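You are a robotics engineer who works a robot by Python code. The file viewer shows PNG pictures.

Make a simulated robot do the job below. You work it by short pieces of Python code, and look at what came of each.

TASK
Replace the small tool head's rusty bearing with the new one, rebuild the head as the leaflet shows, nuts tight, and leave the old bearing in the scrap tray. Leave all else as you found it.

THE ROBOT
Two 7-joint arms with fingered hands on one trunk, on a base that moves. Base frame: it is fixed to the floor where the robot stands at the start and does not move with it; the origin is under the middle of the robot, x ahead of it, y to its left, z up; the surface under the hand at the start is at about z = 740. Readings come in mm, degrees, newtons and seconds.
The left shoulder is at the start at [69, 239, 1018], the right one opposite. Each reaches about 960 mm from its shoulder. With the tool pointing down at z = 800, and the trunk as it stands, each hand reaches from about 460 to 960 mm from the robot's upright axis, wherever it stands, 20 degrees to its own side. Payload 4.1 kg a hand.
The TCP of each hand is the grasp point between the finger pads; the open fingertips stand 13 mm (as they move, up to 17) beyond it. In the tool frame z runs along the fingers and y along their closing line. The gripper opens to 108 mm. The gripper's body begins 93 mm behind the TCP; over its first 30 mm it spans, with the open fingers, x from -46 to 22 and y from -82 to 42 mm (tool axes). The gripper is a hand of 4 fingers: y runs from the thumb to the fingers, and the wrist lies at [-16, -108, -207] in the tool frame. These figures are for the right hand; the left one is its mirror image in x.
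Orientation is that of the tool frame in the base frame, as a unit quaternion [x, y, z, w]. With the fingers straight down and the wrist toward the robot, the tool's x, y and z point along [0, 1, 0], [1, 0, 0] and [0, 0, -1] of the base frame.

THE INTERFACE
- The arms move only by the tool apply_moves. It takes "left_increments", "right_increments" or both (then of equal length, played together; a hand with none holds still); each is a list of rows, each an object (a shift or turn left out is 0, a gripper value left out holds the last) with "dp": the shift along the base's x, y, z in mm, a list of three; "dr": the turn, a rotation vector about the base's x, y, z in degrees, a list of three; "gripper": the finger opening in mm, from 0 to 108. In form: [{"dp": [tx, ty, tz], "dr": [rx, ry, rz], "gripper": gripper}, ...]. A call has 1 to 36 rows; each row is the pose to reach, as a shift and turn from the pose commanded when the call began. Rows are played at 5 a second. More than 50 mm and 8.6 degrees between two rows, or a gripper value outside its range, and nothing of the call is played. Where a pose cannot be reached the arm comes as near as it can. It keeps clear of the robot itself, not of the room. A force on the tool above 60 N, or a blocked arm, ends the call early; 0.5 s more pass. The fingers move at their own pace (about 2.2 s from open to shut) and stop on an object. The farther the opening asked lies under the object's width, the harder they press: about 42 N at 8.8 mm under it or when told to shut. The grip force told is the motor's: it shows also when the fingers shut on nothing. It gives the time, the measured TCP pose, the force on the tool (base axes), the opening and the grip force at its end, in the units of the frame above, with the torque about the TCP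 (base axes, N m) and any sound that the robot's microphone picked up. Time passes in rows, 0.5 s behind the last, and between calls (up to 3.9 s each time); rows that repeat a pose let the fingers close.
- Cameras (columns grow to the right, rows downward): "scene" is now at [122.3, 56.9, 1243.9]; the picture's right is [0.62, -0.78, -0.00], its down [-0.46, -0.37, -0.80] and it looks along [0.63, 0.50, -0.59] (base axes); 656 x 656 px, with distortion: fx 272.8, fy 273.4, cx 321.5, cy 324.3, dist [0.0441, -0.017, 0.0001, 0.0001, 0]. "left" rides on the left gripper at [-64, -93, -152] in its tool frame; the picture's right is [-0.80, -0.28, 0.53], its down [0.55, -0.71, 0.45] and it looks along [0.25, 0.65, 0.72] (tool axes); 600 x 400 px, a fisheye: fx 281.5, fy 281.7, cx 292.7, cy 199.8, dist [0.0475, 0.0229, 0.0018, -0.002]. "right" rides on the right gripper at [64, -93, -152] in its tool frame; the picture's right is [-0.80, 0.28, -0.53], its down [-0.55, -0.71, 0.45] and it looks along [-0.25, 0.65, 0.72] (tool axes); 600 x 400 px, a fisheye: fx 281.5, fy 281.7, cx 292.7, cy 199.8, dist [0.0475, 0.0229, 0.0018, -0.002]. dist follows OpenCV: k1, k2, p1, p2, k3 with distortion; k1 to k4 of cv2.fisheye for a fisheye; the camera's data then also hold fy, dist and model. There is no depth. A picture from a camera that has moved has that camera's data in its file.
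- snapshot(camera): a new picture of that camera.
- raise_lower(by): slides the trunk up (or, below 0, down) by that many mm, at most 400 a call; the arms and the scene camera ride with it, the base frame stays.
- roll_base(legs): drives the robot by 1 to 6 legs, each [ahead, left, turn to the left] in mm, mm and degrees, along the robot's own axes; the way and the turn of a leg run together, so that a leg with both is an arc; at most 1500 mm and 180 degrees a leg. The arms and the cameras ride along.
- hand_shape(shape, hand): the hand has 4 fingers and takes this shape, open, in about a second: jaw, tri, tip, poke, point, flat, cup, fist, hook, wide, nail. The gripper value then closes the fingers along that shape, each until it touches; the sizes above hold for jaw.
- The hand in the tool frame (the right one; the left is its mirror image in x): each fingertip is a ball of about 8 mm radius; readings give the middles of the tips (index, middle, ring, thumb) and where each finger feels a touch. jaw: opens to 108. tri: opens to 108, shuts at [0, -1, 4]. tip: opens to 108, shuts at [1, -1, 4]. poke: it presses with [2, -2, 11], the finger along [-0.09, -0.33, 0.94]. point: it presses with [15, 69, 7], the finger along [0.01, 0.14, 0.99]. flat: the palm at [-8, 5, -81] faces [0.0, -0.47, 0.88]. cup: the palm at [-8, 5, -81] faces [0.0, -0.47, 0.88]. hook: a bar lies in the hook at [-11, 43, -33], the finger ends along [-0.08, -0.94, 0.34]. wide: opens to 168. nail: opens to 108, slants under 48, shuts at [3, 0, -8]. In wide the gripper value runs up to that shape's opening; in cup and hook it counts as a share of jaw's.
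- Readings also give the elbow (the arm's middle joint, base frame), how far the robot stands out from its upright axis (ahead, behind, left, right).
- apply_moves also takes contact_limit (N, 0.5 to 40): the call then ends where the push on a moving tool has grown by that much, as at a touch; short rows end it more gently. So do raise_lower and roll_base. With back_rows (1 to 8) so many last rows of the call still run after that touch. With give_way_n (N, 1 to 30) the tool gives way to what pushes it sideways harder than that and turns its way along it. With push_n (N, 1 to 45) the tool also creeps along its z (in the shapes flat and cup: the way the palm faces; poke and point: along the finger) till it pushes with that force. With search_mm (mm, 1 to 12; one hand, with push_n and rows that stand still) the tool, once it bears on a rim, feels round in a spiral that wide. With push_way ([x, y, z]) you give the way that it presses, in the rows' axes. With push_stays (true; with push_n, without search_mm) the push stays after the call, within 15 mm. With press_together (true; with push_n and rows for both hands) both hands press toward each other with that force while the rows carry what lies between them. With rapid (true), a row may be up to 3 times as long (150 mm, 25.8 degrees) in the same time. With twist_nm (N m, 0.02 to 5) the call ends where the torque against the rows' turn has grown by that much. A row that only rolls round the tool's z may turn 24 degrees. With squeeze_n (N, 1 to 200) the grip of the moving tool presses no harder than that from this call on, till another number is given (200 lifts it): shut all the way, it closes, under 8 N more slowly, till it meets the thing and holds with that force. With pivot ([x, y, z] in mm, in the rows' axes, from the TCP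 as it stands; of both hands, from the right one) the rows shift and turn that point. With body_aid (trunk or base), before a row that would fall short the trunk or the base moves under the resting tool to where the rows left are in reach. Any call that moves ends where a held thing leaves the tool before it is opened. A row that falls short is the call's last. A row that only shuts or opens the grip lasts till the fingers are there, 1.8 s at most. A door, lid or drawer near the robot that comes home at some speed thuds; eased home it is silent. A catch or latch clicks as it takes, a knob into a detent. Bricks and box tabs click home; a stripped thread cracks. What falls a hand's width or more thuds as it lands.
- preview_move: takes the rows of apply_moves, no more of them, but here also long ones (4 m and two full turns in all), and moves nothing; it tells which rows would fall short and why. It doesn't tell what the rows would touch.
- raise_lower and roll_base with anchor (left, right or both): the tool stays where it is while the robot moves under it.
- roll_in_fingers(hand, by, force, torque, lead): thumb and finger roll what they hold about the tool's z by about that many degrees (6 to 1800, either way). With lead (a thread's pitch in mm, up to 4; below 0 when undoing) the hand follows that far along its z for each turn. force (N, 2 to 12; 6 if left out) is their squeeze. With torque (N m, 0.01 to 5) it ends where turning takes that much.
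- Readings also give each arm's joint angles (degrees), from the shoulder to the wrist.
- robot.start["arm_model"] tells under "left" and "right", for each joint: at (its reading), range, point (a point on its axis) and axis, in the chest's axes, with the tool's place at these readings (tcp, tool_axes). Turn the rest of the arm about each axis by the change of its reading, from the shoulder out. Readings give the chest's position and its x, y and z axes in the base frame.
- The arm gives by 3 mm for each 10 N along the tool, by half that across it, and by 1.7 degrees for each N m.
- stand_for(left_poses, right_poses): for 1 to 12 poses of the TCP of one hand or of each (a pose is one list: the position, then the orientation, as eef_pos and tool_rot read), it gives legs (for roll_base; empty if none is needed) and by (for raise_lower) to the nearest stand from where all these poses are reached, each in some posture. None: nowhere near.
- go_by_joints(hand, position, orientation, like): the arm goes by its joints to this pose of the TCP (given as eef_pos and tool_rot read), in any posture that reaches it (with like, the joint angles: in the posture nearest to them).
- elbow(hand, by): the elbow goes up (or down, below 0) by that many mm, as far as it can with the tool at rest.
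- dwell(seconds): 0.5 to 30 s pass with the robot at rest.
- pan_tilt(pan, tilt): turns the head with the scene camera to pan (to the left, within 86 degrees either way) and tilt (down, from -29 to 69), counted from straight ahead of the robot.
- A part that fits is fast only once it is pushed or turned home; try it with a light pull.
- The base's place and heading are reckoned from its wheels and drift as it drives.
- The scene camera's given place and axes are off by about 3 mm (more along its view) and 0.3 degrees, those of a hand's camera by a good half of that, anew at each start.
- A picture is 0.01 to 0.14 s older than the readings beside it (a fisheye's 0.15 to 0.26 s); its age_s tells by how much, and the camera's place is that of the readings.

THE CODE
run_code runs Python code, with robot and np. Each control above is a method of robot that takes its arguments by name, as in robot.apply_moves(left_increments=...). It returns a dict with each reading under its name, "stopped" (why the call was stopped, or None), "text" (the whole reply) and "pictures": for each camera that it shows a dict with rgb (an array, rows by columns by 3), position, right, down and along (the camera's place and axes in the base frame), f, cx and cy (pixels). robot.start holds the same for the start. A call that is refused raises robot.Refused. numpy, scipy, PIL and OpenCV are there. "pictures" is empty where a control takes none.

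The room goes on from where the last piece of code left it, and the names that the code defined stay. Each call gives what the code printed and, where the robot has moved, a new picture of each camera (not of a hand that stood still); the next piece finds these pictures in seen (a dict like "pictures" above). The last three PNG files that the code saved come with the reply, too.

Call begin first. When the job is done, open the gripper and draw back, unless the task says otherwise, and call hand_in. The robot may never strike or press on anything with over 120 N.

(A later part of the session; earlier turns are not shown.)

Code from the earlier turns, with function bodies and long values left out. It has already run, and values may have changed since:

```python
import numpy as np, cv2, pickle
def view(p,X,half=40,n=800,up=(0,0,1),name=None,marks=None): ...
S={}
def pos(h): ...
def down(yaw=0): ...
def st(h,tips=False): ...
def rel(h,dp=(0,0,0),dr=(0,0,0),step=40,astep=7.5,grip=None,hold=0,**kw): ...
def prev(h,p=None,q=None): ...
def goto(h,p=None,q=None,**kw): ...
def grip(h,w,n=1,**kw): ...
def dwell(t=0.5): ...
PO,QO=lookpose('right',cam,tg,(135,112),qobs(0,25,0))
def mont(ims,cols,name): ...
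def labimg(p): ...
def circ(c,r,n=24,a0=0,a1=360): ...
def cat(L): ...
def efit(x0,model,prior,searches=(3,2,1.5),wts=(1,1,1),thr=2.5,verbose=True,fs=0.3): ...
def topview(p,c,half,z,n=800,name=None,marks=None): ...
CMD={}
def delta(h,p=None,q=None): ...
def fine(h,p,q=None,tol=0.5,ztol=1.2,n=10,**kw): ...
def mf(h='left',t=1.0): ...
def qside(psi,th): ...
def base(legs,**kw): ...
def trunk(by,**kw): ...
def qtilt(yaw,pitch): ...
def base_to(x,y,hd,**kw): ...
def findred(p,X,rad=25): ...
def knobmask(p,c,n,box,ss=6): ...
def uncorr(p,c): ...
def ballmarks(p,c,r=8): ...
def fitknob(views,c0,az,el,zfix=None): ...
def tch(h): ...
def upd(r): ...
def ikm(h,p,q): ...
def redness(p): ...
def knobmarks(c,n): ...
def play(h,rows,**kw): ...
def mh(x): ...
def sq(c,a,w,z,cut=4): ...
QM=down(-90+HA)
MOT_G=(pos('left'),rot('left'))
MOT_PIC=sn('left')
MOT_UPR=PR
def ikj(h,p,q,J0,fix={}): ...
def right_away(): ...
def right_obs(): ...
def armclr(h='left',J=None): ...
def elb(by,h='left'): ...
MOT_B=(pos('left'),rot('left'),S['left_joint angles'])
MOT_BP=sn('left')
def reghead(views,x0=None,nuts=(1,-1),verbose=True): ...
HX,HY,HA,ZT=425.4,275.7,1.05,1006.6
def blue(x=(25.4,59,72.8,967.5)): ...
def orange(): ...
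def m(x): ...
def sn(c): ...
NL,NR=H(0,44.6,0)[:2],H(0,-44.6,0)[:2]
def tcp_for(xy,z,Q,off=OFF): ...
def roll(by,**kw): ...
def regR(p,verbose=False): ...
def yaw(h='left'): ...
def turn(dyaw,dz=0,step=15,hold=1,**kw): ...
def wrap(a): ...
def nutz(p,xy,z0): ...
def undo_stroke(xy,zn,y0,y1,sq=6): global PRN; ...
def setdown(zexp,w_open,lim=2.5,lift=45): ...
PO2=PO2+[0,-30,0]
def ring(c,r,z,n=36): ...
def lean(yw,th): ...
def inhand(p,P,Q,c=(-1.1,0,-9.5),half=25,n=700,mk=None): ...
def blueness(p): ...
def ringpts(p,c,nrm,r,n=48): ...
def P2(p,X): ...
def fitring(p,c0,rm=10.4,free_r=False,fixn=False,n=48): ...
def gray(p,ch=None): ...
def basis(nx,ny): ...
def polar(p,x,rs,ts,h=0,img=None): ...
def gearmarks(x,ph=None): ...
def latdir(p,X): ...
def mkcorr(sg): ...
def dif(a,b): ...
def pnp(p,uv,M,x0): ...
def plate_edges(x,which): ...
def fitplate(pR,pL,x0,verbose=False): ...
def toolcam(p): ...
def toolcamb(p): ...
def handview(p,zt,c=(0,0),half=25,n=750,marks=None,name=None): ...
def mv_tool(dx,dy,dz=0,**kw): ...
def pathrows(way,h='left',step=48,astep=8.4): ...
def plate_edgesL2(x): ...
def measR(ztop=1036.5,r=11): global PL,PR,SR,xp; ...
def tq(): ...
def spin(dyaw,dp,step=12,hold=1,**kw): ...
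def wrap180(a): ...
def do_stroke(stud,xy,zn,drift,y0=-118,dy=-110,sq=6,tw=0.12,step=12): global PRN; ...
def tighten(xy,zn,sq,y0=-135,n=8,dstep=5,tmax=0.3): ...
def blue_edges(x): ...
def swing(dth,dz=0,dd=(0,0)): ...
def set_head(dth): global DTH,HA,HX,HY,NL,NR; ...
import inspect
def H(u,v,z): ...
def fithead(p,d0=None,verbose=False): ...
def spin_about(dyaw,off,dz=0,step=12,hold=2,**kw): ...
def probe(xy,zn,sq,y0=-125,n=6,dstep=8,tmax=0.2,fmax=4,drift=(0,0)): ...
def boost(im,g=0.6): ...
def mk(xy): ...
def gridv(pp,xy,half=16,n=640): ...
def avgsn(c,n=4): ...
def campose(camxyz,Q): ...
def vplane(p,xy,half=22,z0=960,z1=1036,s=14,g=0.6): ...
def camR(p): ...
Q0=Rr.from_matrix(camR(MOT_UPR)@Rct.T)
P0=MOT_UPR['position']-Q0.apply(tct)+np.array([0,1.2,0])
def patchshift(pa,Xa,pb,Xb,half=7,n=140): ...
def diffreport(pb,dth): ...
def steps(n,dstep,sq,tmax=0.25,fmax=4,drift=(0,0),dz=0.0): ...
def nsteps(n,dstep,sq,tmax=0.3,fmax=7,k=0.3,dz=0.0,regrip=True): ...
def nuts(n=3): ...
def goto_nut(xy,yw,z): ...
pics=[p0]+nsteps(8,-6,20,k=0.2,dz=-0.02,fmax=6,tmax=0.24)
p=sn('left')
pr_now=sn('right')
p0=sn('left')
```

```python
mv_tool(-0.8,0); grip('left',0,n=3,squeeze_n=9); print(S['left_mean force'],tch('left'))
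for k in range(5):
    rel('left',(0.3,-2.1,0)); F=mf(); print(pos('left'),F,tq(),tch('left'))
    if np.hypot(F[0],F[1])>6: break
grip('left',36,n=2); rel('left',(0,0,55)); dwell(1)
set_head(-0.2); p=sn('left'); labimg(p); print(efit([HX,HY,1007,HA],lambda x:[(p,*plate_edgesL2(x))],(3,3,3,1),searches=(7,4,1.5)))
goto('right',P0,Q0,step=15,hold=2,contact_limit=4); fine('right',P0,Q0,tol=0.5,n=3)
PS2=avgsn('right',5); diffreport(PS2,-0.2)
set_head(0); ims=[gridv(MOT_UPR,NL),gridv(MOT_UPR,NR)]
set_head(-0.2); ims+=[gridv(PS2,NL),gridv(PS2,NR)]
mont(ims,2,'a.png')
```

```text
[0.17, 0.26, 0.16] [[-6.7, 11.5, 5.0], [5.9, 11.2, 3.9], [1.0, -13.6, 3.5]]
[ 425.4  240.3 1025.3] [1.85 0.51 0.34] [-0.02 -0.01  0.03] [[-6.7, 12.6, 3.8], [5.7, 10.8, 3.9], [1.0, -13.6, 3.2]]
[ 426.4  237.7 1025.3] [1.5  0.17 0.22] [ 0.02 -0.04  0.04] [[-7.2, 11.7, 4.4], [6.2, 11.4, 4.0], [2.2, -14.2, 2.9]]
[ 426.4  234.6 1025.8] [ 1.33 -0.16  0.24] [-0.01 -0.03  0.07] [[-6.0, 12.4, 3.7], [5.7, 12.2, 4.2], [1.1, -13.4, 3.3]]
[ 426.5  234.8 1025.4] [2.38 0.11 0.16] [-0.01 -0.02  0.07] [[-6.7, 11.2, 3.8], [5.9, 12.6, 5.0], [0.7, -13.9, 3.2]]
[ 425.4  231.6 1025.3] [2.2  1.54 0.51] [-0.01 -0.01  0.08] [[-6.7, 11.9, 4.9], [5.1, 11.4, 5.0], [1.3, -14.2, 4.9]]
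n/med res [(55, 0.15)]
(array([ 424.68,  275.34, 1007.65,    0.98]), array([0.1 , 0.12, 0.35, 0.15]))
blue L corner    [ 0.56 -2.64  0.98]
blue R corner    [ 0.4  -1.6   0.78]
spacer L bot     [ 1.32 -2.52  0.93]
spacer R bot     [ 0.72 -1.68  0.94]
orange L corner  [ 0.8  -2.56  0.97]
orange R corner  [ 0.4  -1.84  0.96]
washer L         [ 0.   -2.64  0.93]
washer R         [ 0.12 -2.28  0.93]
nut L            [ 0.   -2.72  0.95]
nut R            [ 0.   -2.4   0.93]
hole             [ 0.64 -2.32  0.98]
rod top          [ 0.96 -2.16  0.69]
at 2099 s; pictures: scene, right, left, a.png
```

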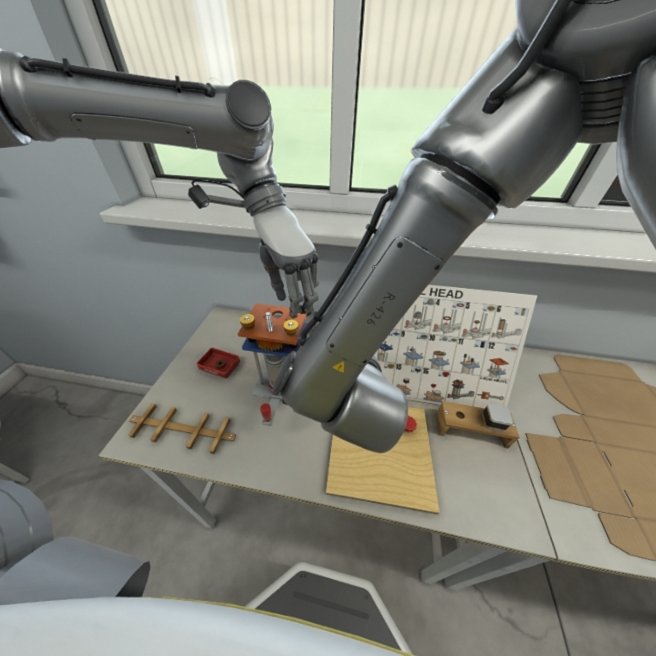

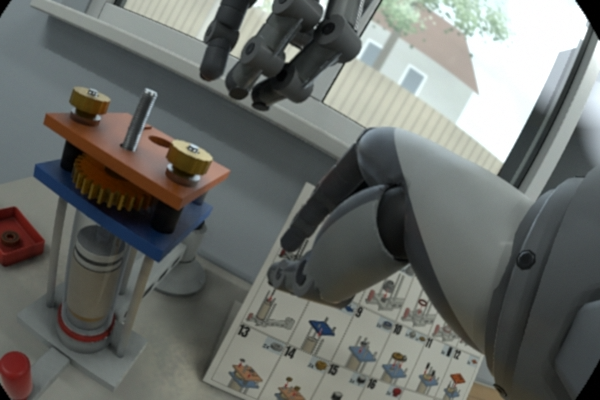

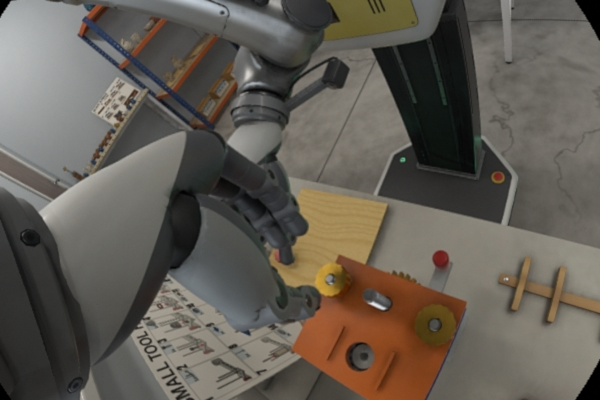

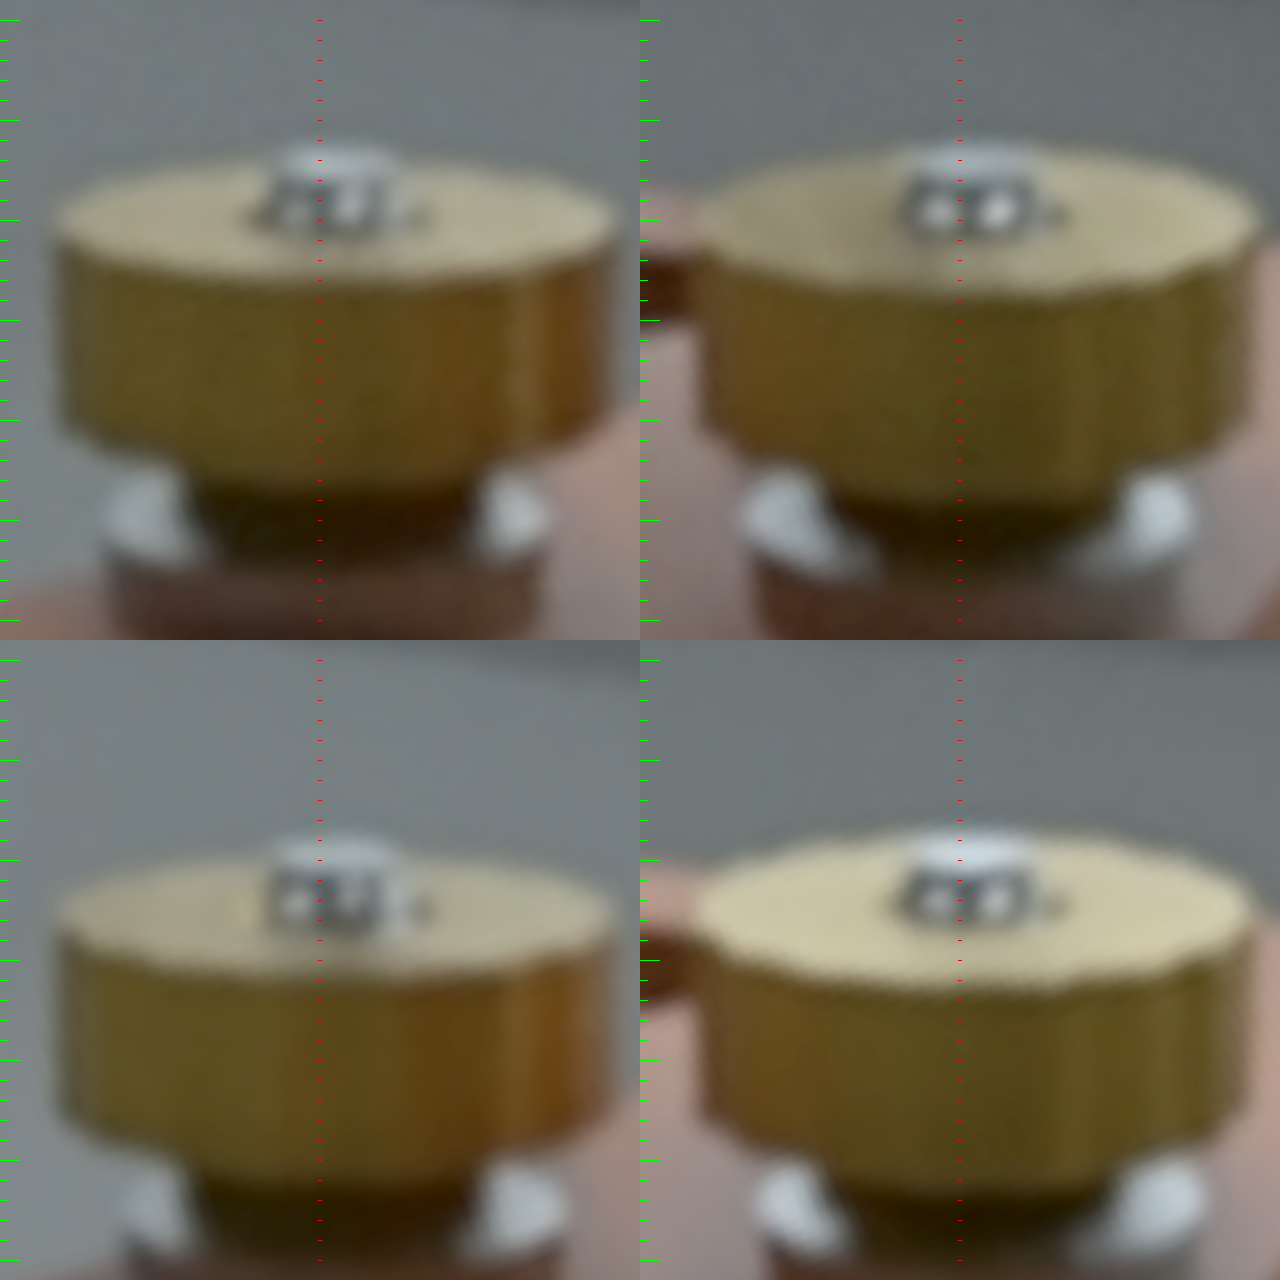

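```python
goto('right',np.array(PO2),QO,step=20,hold=1)
def nutcentre(p,zt=-1.6):
    qq=toolcamb(p); labimg(qq)
    def m(x): return [(qq,*cat([circ((x[0],x[1],zt),13.8,26,10,250)]))]
    return efit([0.7,0.2],m,[3,3],searches=(7,4,2),verbose=False)[0]
set_head(-0.1)
goto_nut((426.0,231.4),-135,1025.0)
p0=sn('left')
try: c=nutcentre(p0); print(c)
except Exception as e: print(e); c=np.array([0.7,0.2])
handview(p0,-1.6,half=25,n=600,marks=[(0.7,0.2)]+[(c[0]+13.8*np.cos(a),c[1]+13.8*np.sin(a)) for a in np.arange(0,6.28,0.4)],name='a.png')
```

```text
left t 2102.9 pos [ 426.3  229.2 1025.6] rpy [  -0.26    0.02 -135.03] F [0.5, 0.4, -0.9] T [0.0, 0.0, -0.02] w 33.9 gf 0.0 stop: None
   > left_mean force: [0.04, 0.07, -0.23]
   > right_mean force: [0.24, 0.46, 0.08]
   > left joints allow a turn about the tool's z of: [130.0, -70.0]
[-0.8  -0.68]
at 2103 s; pictures: scene, right, left, a.png
```

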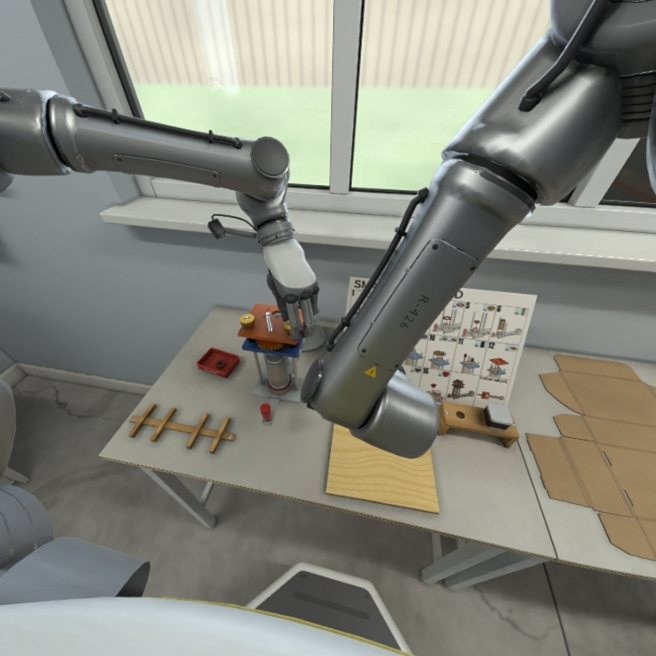

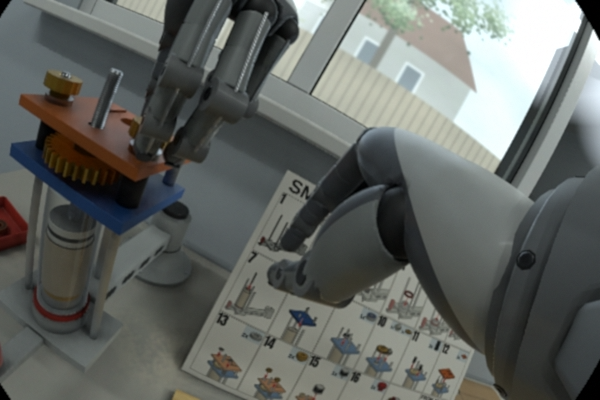

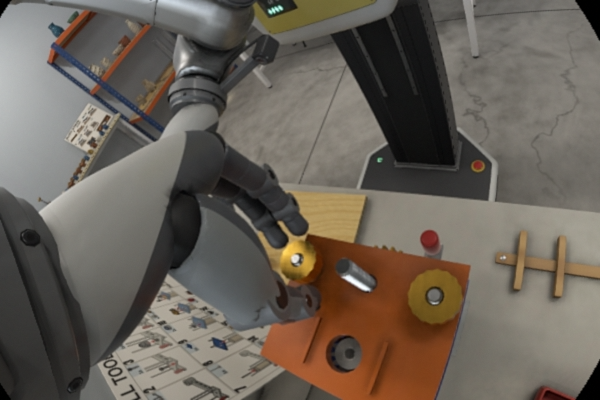

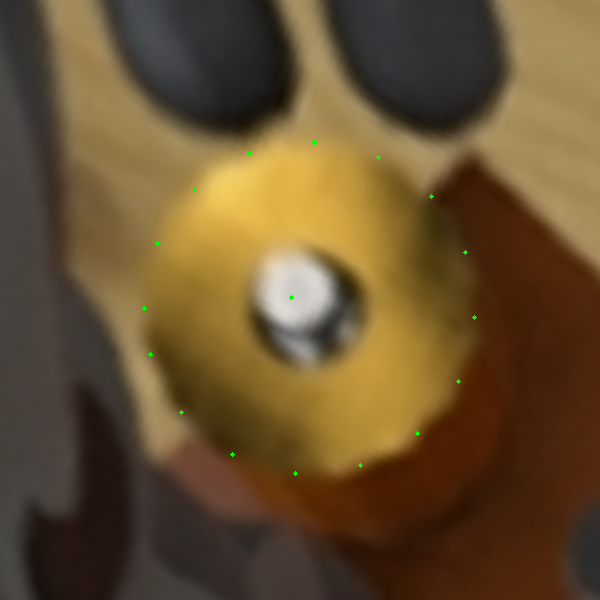

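```python
mv_tool(-2.5,-0.5); p0=sn('left'); print(nutcentre(p0))
def quick(dy=-30,sq=22):
    grip('left',0,n=3,squeeze_n=sq); print('grip',S['left_gripper_width'],S['left_mean force'],tq(),tch('left'))
    spin(dy,(0,0,-0.08),step=8,hold=1,twist_nm=0.38); print('yaw %.1f'%yaw('left'),'T',tq(),'F',S['left_ft_force'],S['left_gripper_width'],tch('left'),S['stopped'])
    p=sn('left'); grip('left',36,n=2); return p
p1=quick()
mont([handview(p,-1.6,half=25,n=500,marks=[(0.7,0.2)]) for p in (p0,p1)],2,'a.png')
```

```text
[ 0.25 -0.79]
grip 17.3 [0.22, -0.09, 0.05] [ 0.01 -0.01  0.01] [[-7.2, 9.8, 4.8], [7.3, 12.3, 4.3], [2.3, -13.8, 3.3]]
yaw -164.6 T [ 0.02 -0.02  0.38] F [3.6, -1.1, 0.4] 16.0 [[-7.8, 11.6, 5.4], [6.8, 9.6, 3.6], [0.9, -14.3, 3.0]] None
at 2108 s; pictures: scene, left, a.png
```

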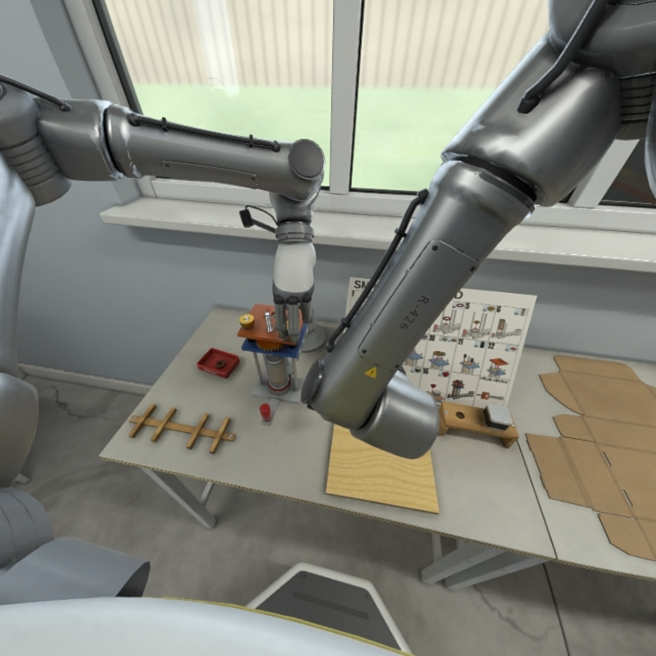

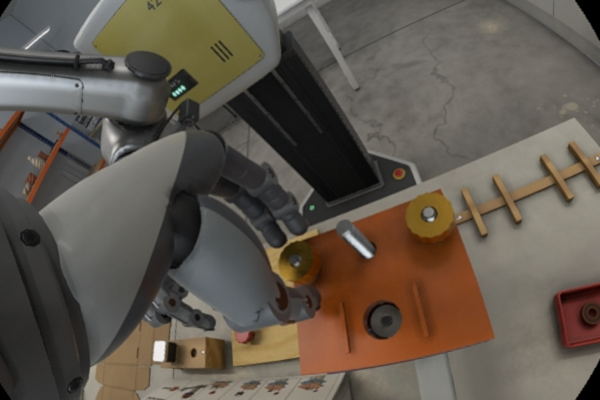

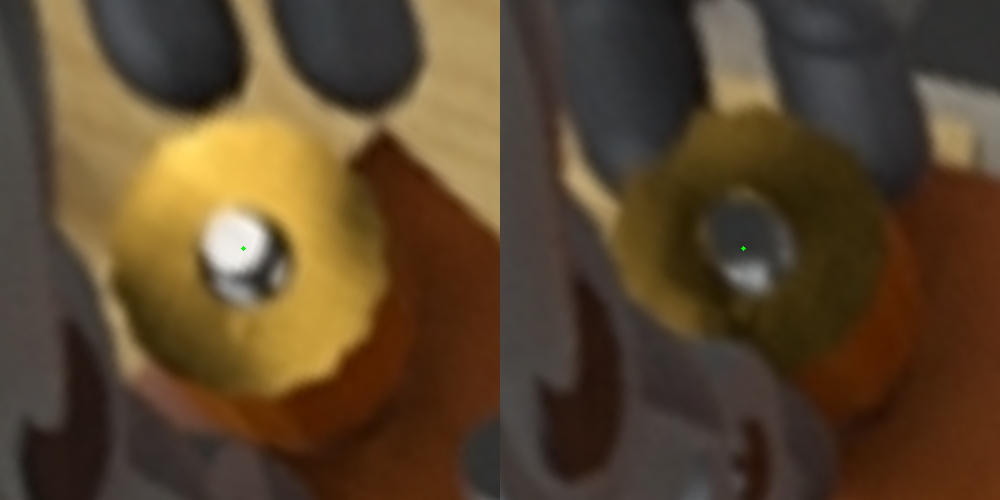

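```python
goto_nut((424.3,320.4),-150,1025.0)
p0=sn('left'); c=nutcentre(p0); print(c)
d=c-np.array([1.2,-0.2])
if np.hypot(*d)>0.8 and np.hypot(*d)<5: mv_tool(d[0],d[1]); p0=sn('left'); print(nutcentre(p0))
p1=quick()
mont([handview(p,-1.6,half=25,n=500,marks=[(0.7,0.2)]) for p in (p0,p1)],2,'a.png')
```

```text
left t 2111.4 pos [ 423.8  319.7 1025.1] rpy [   0.06   -0.1  -150.16] F [0.6, 0.3, -0.5] T [0.02, 0.01, -0.02] w 38.0 gf 0.0 stop: None
   > left_mean force: [-0.02, -0.09, -0.29]
   > right_mean force: [0.14, -0.02, 0.37]
   > left joints allow a turn about the tool's z of: [110.0, -110.0]
[ 0.41 -0.34]
[ 0.18 -0.71]
grip 20.8 [0.06, -0.59, 0.15] [-0.02  0.    0.04] [[-7.3, 11.4, 3.6], [6.2, 10.9, 3.0], [1.5, -13.6, 4.0]]
yaw -179.5 T [0.01 0.01 0.24] F [1.4, -0.2, 0.4] 19.2 [[-7.3, 10.7, 3.5], [7.4, 10.9, 3.0], [2.1, -13.8, 1.9]] None
at 2117 s; pictures: scene, left, a.png
```

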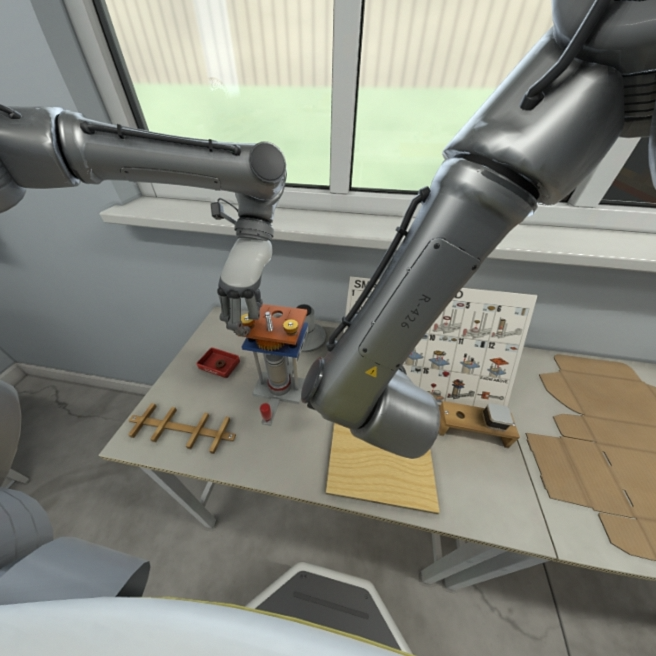

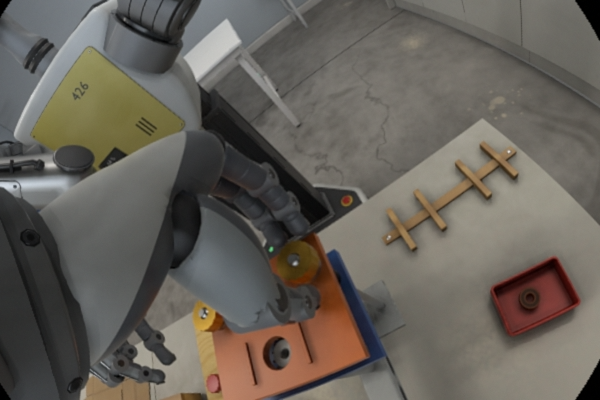

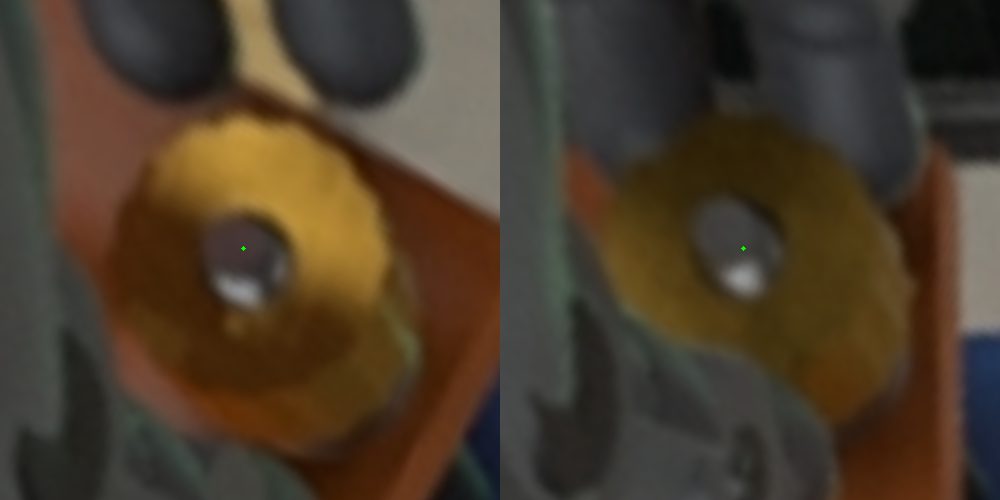

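```python
turn(30,step=15,hold=2); p0=sn('left'); c=nutcentre(p0); print(c)
d=c-np.array([1.0,-0.2])
if 1.2<np.hypot(*d)<5: mv_tool(d[0],d[1]); p0=sn('left'); print(nutcentre(p0))
p1=quick(-26)
rel('left',(0,0,55)); q=nuts()
mont([gridv(q,NL),gridv(q,NR)],2,'a.png')
```

```text
[1.32 1.04]
[2.2  0.53]
grip 17.7 [0.06, -0.29, 0.17] [-0.03  0.03 -0.03] [[-9.0, 8.4, 4.0], [8.1, 10.1, 3.6], [-0.1, -16.8, 3.1]]
yaw -175.5 T [-0.02 -0.01  0.23] F [0.0, -2.7, 0.2] 14.9 [[-7.6, 10.3, 4.6], [6.6, 9.6, 3.3], [1.8, -14.4, 2.9]] None
R 1026.89 L 1026.62 rel 0.26 [ 0.15 -0.   -0.71]
at 2124 s; pictures: scene, left, a.png
```

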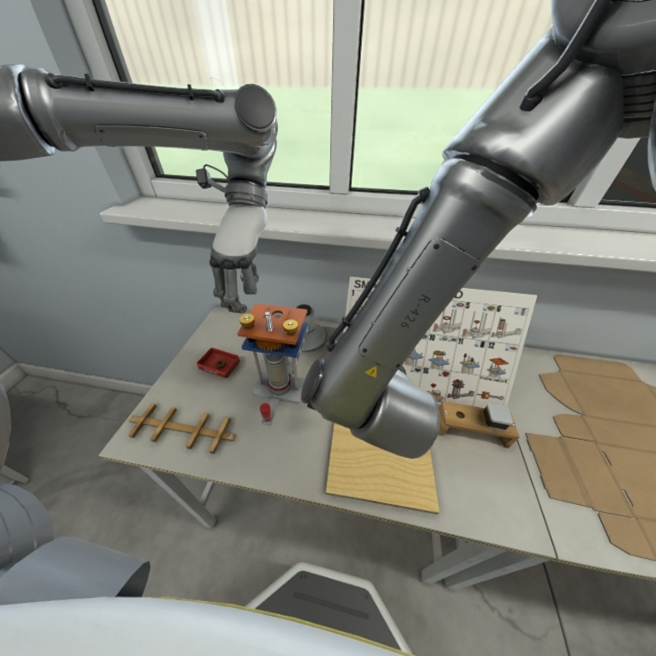

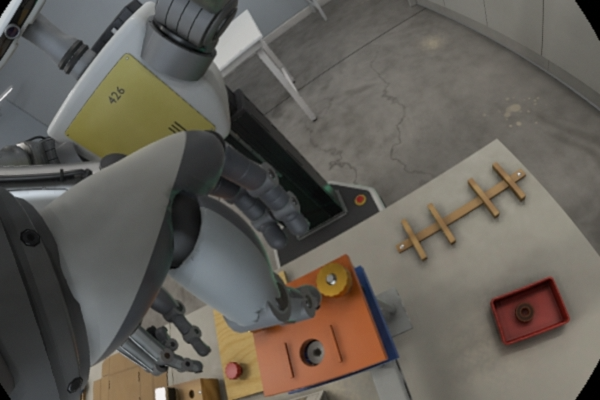

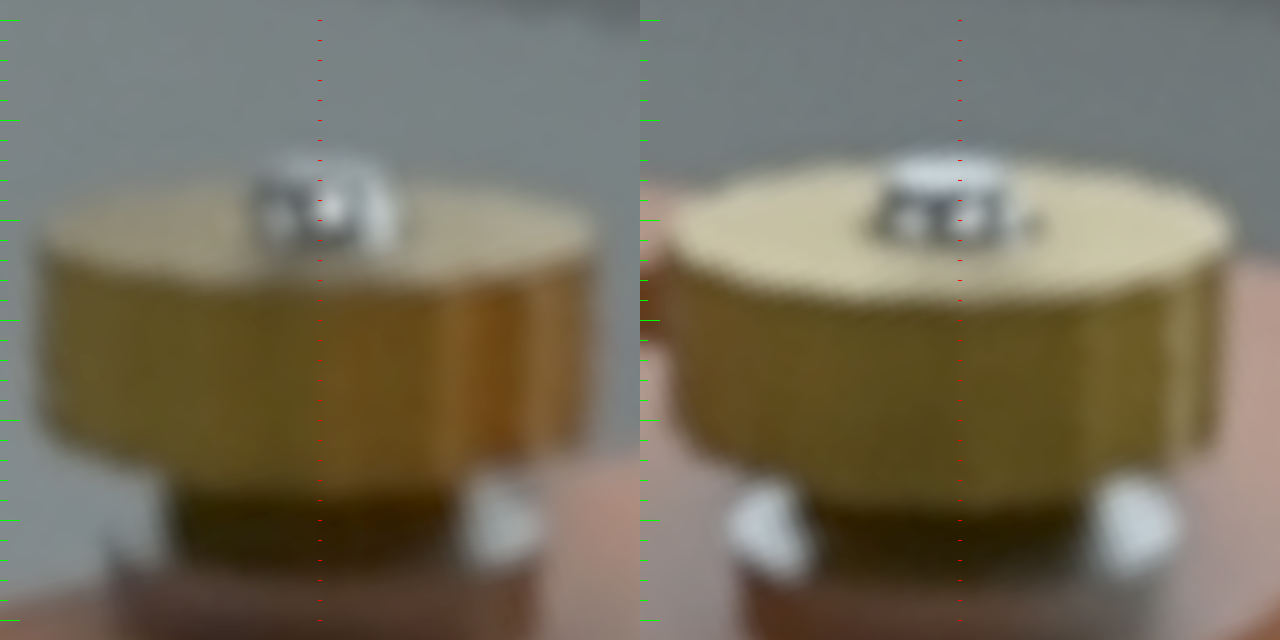

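```python
c=CMD['left'][0]; y=yaw('left'); y=y-360 if y>0 else y
rows=pathrows([((c[0],c[1],1082),y),((405.5,184,1082),-160)])
print(robot.preview_move(left_increments=rows)['text'][:100])
play('left',rows+[rows[-1]]*2); st('left')
PT=avgsn('left',4); print(PT['position'])
labimg(PT); xx=efit([HX,HY,1007,HA],lambda x:[(PT,*plate_edgesL2(x))],(3,3,3,1),searches=(5,3,1.5)); print(xx)
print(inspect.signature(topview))
a=boost(view(PT,H(45.5,0,1000),30,750,up=(1,0,0))); b=boost(view(PT,H(25,0,1006),75,750,up=(1,0,0)))
mont([a,b],2,'a.png')
```

```text
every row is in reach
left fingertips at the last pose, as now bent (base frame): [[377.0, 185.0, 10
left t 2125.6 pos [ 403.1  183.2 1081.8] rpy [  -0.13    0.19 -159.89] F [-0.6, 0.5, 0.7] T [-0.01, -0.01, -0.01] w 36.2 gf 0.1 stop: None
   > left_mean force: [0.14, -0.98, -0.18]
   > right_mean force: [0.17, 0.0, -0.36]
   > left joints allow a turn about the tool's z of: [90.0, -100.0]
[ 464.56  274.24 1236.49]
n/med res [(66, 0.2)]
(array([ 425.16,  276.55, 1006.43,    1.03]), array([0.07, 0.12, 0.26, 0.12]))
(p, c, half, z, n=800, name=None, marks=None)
at 2126 s; pictures: scene, left, a.png
```

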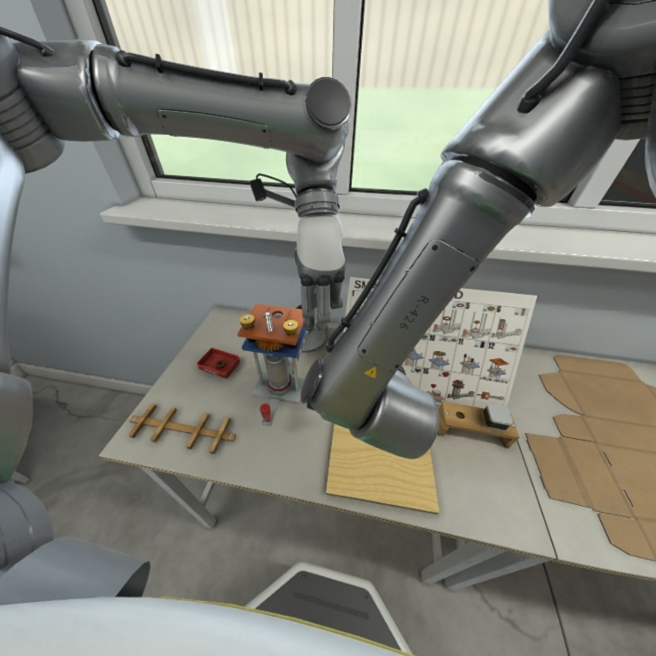

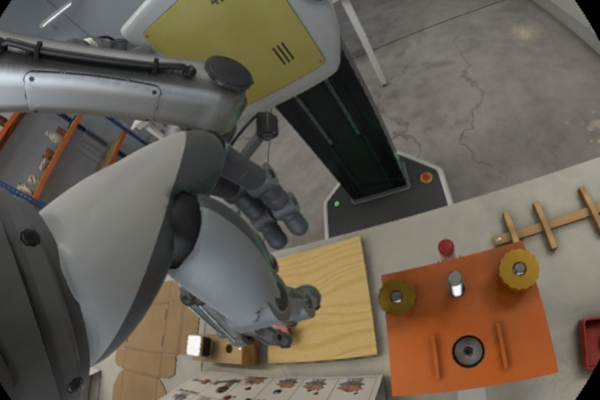

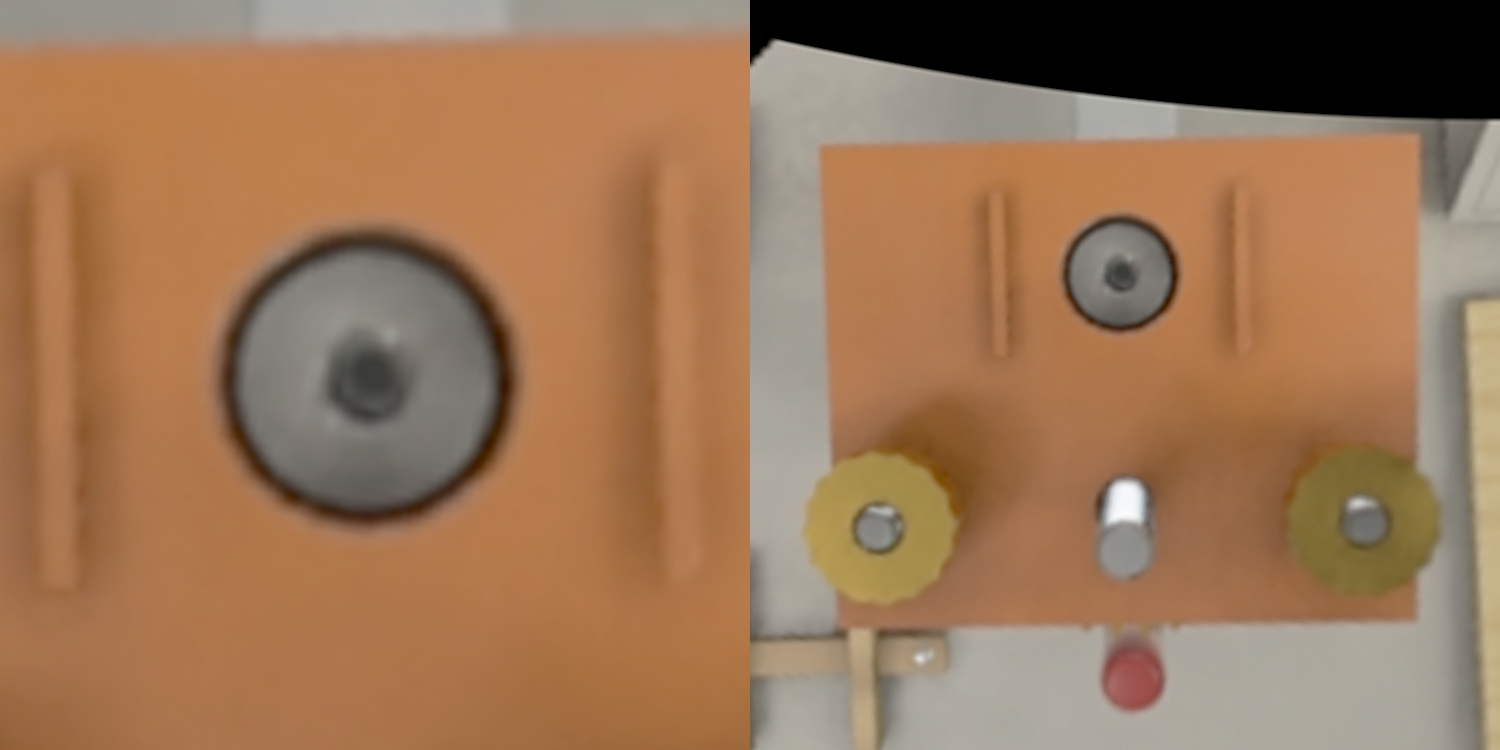

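```python
print(MOT_B, MOT_G)
set_head(-0.1)
c=CMD['left'][0]
rows=pathrows([((c[0],c[1],c[2]),-160),((420,240,1130),-89)])
play('left',rows+[rows[-1]]); st('left',True)
right_away()
```

```text
(array([ 452.3, -219.1,  825.9]), Rotation.from_matrix(array([[ 1.  ,  0.01,  0.  ],
                            [ 0.01, -1.  ,  0.  ],
                            [ 0.  , -0.  , -1.  ]])), [97.4, 5.4, -100.0, 82.7, 90.9, -25.7, 9.5]) (array([ 471.6,  276. , 1035.2]), Rotation.from_matrix(array([[ 1.  ,  0.02, -0.  ],
                            [ 0.02, -1.  , -0.  ],
                            [-0.  ,  0.  , -1.  ]])))
left t 2128.2 pos [ 420.3  240.5 1129.6] rpy [ -0.12  -0.34 -89.08] F [-0.3, -0.1, -0.3] T [-0.01, 0.02, -0.02] w 36.2 gf 0.0 stop: None
   tips [[-10.5, 26.0, 5.4], [9.8, 26.1, 4.3], [27.6, -8.3, -60.1], [0.8, -27.0, 3.5]] J [123.9, 79.5, -101.4, 122.0, 143.9, -51.3, -38.3] elb [193.6, 586.6, 1388.5]
   > left joints allow a turn about the tool's z of: [170.0, -60.0]
right t 2134.2 pos [ 379.7 -469.1  961.3] rpy [-0.07 -0.09 -9.82] F [-0.3, -1.4, -0.3] T [-0.01, 0.04, 0.02] w 10.3 gf 0.2 stop: None
   tips [[0.9, 13.6, 3.4], [-9.5, -4.1, -50.9], [-26.6, -8.3, -60.4], [0.1, -14.0, 2.5]] J [108.4, 122.3, -122.2, 111.1, -95.4, 40.8, -158.8] elb [-48.4, -519.8, 1257.2]
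   > right joints allow a turn about the tool's z of: [340.0, 0.0]
at 2134 s; pictures: scene, right, left
```

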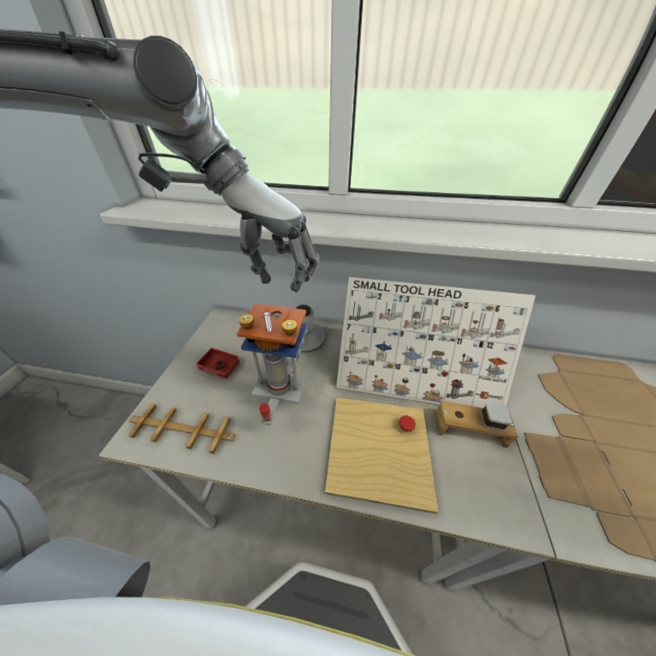

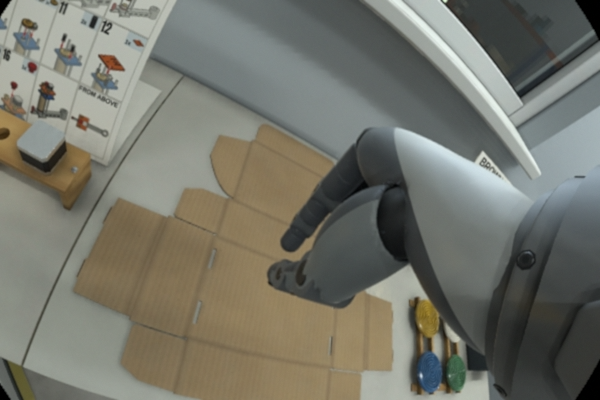

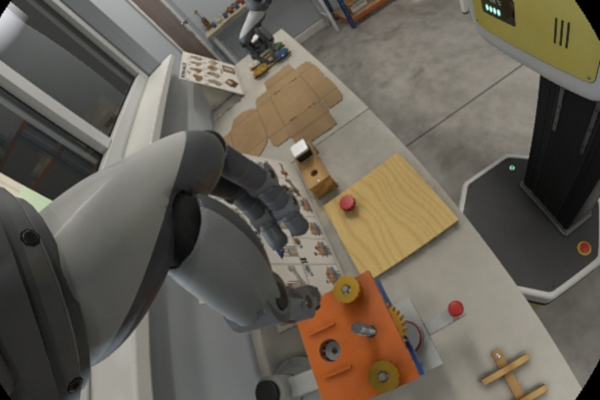

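```python
grip('left',62,n=1)
goto('left',np.array([420,100,1130]),QM); print(S['left_elbow'],armclr())
goto('left',np.array([420,-100,1050]),QM); print(S['left_elbow'],S['left_joint angles'],armclr())
elb(160); st('left',True)
```

```text
[253.7, 488.8, 1424.7] 256
[311.8, 281.7, 1427.9] [129.9, 28.5, -106.3, 107.6, 135.1, -20.0, -9.9] 297
elbow [285.9, 248.0, 1457.1] [136.5, 24.4, -112.8, 102.5, 163.5, -18.9, -33.8] clr 296 None
left t 2140.0 pos [ 420.2 -100.9 1048.1] rpy [  0.23   0.11 -88.62] F [0.2, 0.0, -0.3] T [0.03, 0.04, 0.02] w 60.9 gf 0.1 stop: None
   tips [[-9.5, 38.0, 4.8], [10.0, 39.3, 3.7], [27.6, -8.3, -60.1], [3.2, -39.0, 2.7]] J [136.5, 24.4, -112.8, 102.5, 163.5, -18.9, -33.8] elb [285.9, 248.0, 1457.1]
   > left hand out of reach, approached as far as the arm can: row 1
at 2140 s; pictures: scene, left
```

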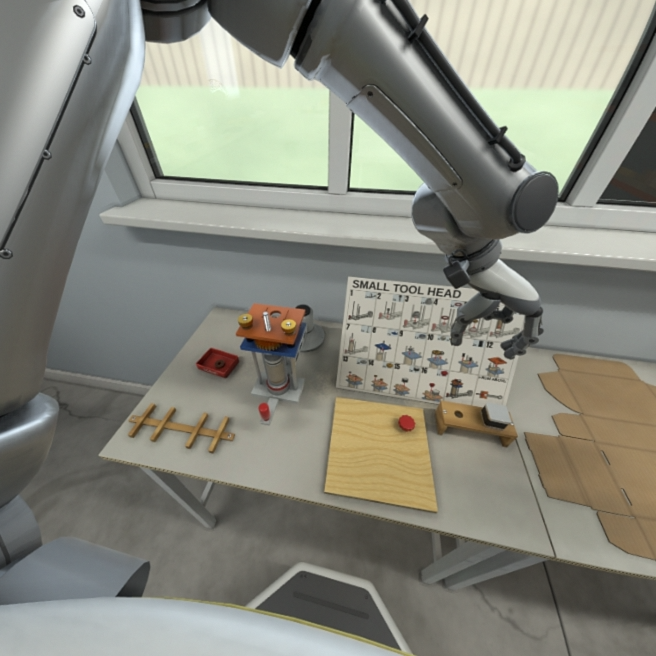

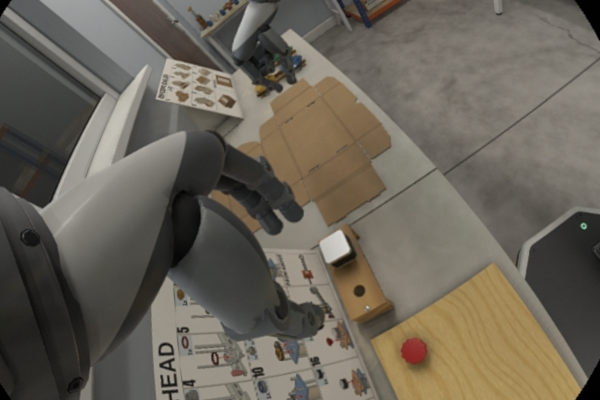

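```python
for P in [(430,-190,950),(450,-215,890)]:
    print(prev('left',np.array(P,float),QM)[:120].replace('\n',' | '))
    r=goto('left',np.array(P,float),QM,step=35); print(pos('left'),S['left_elbow'],S['left_joint angles'],armclr(),r['stopped'])
    if armclr()<130 or r['stopped']: break
p=sn('left')
mont([boost(view(p,np.array([452,-219,830]),50,750)),boost(view(MOT_BP,np.array([452,-219,830]),50,750))],2,'a.png')
```

```text
every row is in reach | left fingertips at the last pose, as now bent (base frame): [[421.0, -227.0, 947.0], [441.0, -227.
[ 431.2 -189.3  950.5] [333.8, 180.8, 1361.6] [124.5, 10.4, -110.2, 93.0, 135.1, -13.7, -10.2] 287 None
every row is in reach | left fingertips at the last pose, as now bent (base frame): [[441.0, -252.0, 887.0], [461.0, -252.
[ 450.3 -214.7  889.8] [347.3, 150.7, 1301.6] [117.0, 3.5, -111.1, 83.2, 132.0, -14.5, -11.6] 259 None
at 2143 s; pictures: scene, left, a.png
```

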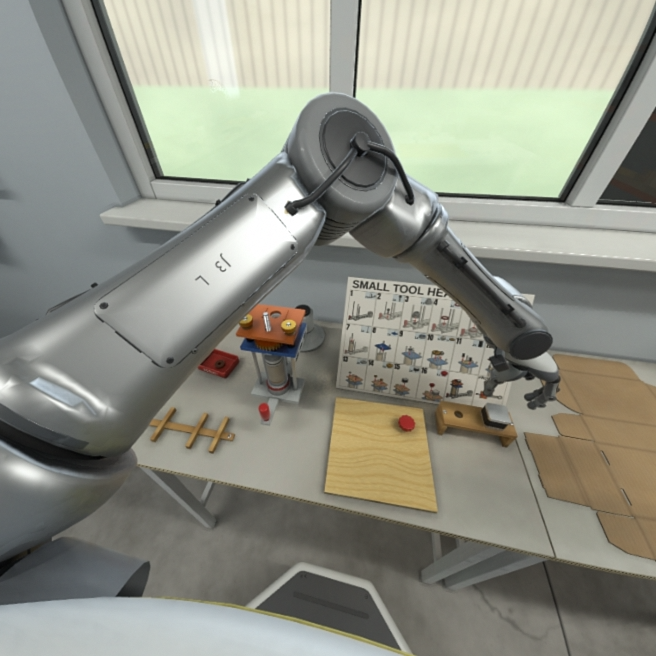

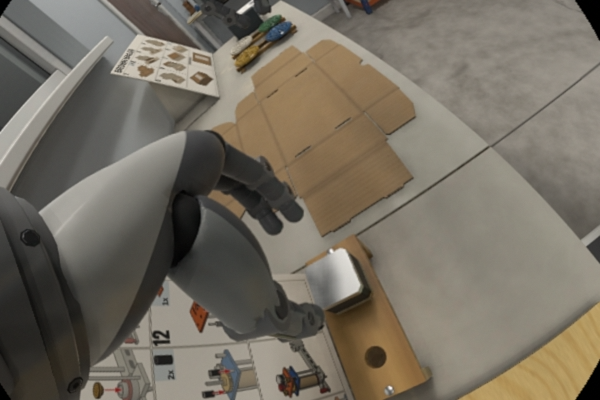

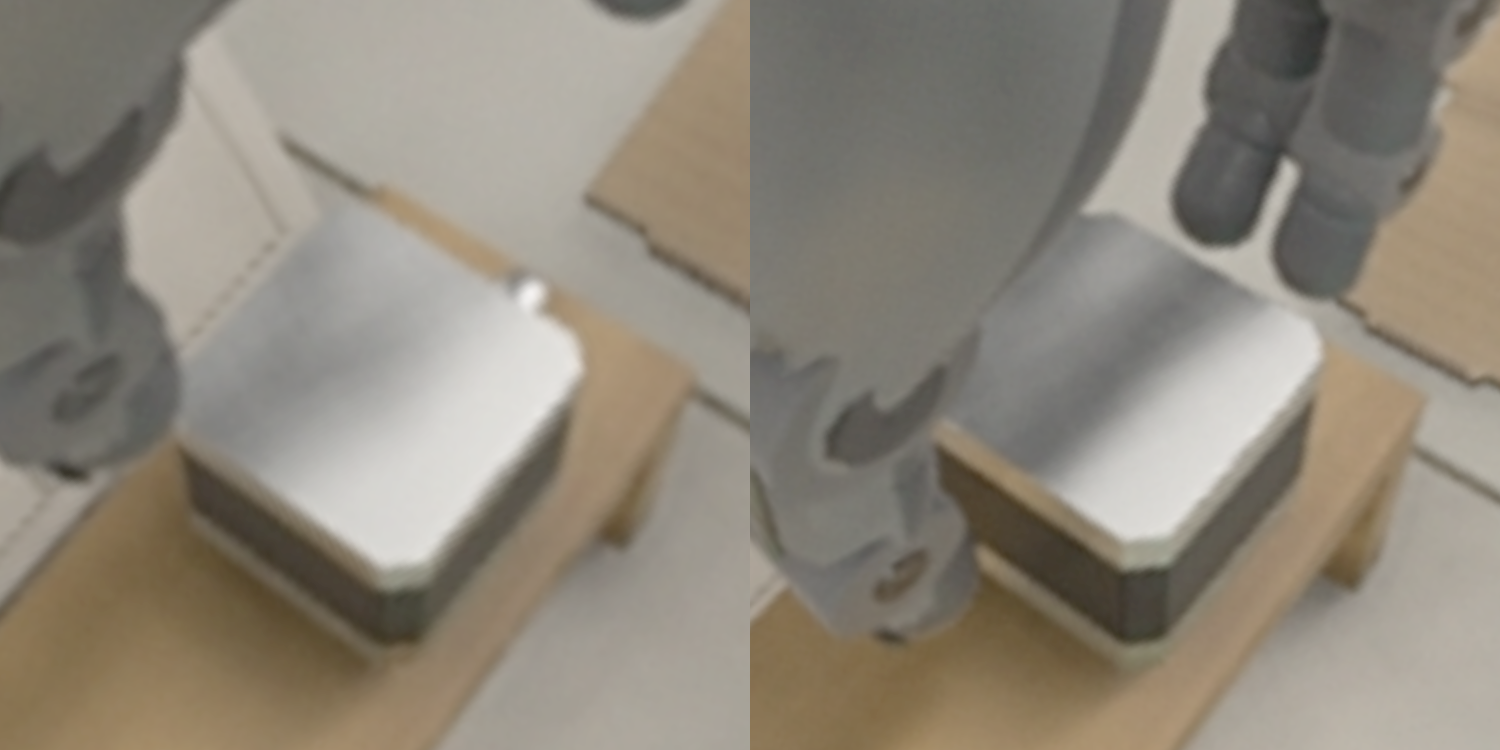

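```python
goto('left',np.array([452,-219,858.]),down(-89.2),step=20)
goto('left',np.array([452,-219,825.8]),down(-89.2),step=8,contact_limit=3,hold=2); fine('left',np.array([452,-219,825.8]),down(-89.2),tol=0.6,n=2); st('left',True); print(armclr())
p=sn('left')
sq=[(x,y) for x in (-21,21) for y in (-21,21)]+[(0,0)]
mont([boost(handview(pp,-9.3,half=45,n=500,marks=sq)) for pp in (p,MOT_BP,MOT_PIC)],3,'a.png')
```

```text
left t 2148.3 pos [ 451.4 -218.7  827.5] rpy [ -0.11   0.12 -89.43] F [-0.1, 0.5, 0.1] T [-0.02, -0.01, -0.01] w 60.9 gf 0.0 stop: None
   tips [[-9.5, 38.0, 4.8], [10.0, 39.3, 3.7], [27.6, -8.3, -60.1], [3.2, -39.0, 2.7]] J [111.4, -1.0, -114.2, 78.5, 131.2, -12.1, -14.0] elb [351.0, 133.4, 1248.2]
   > left joints allow a turn about the tool's z of: [50.0, 0.0]
223
at 2148 s; pictures: scene, left, a.png
```

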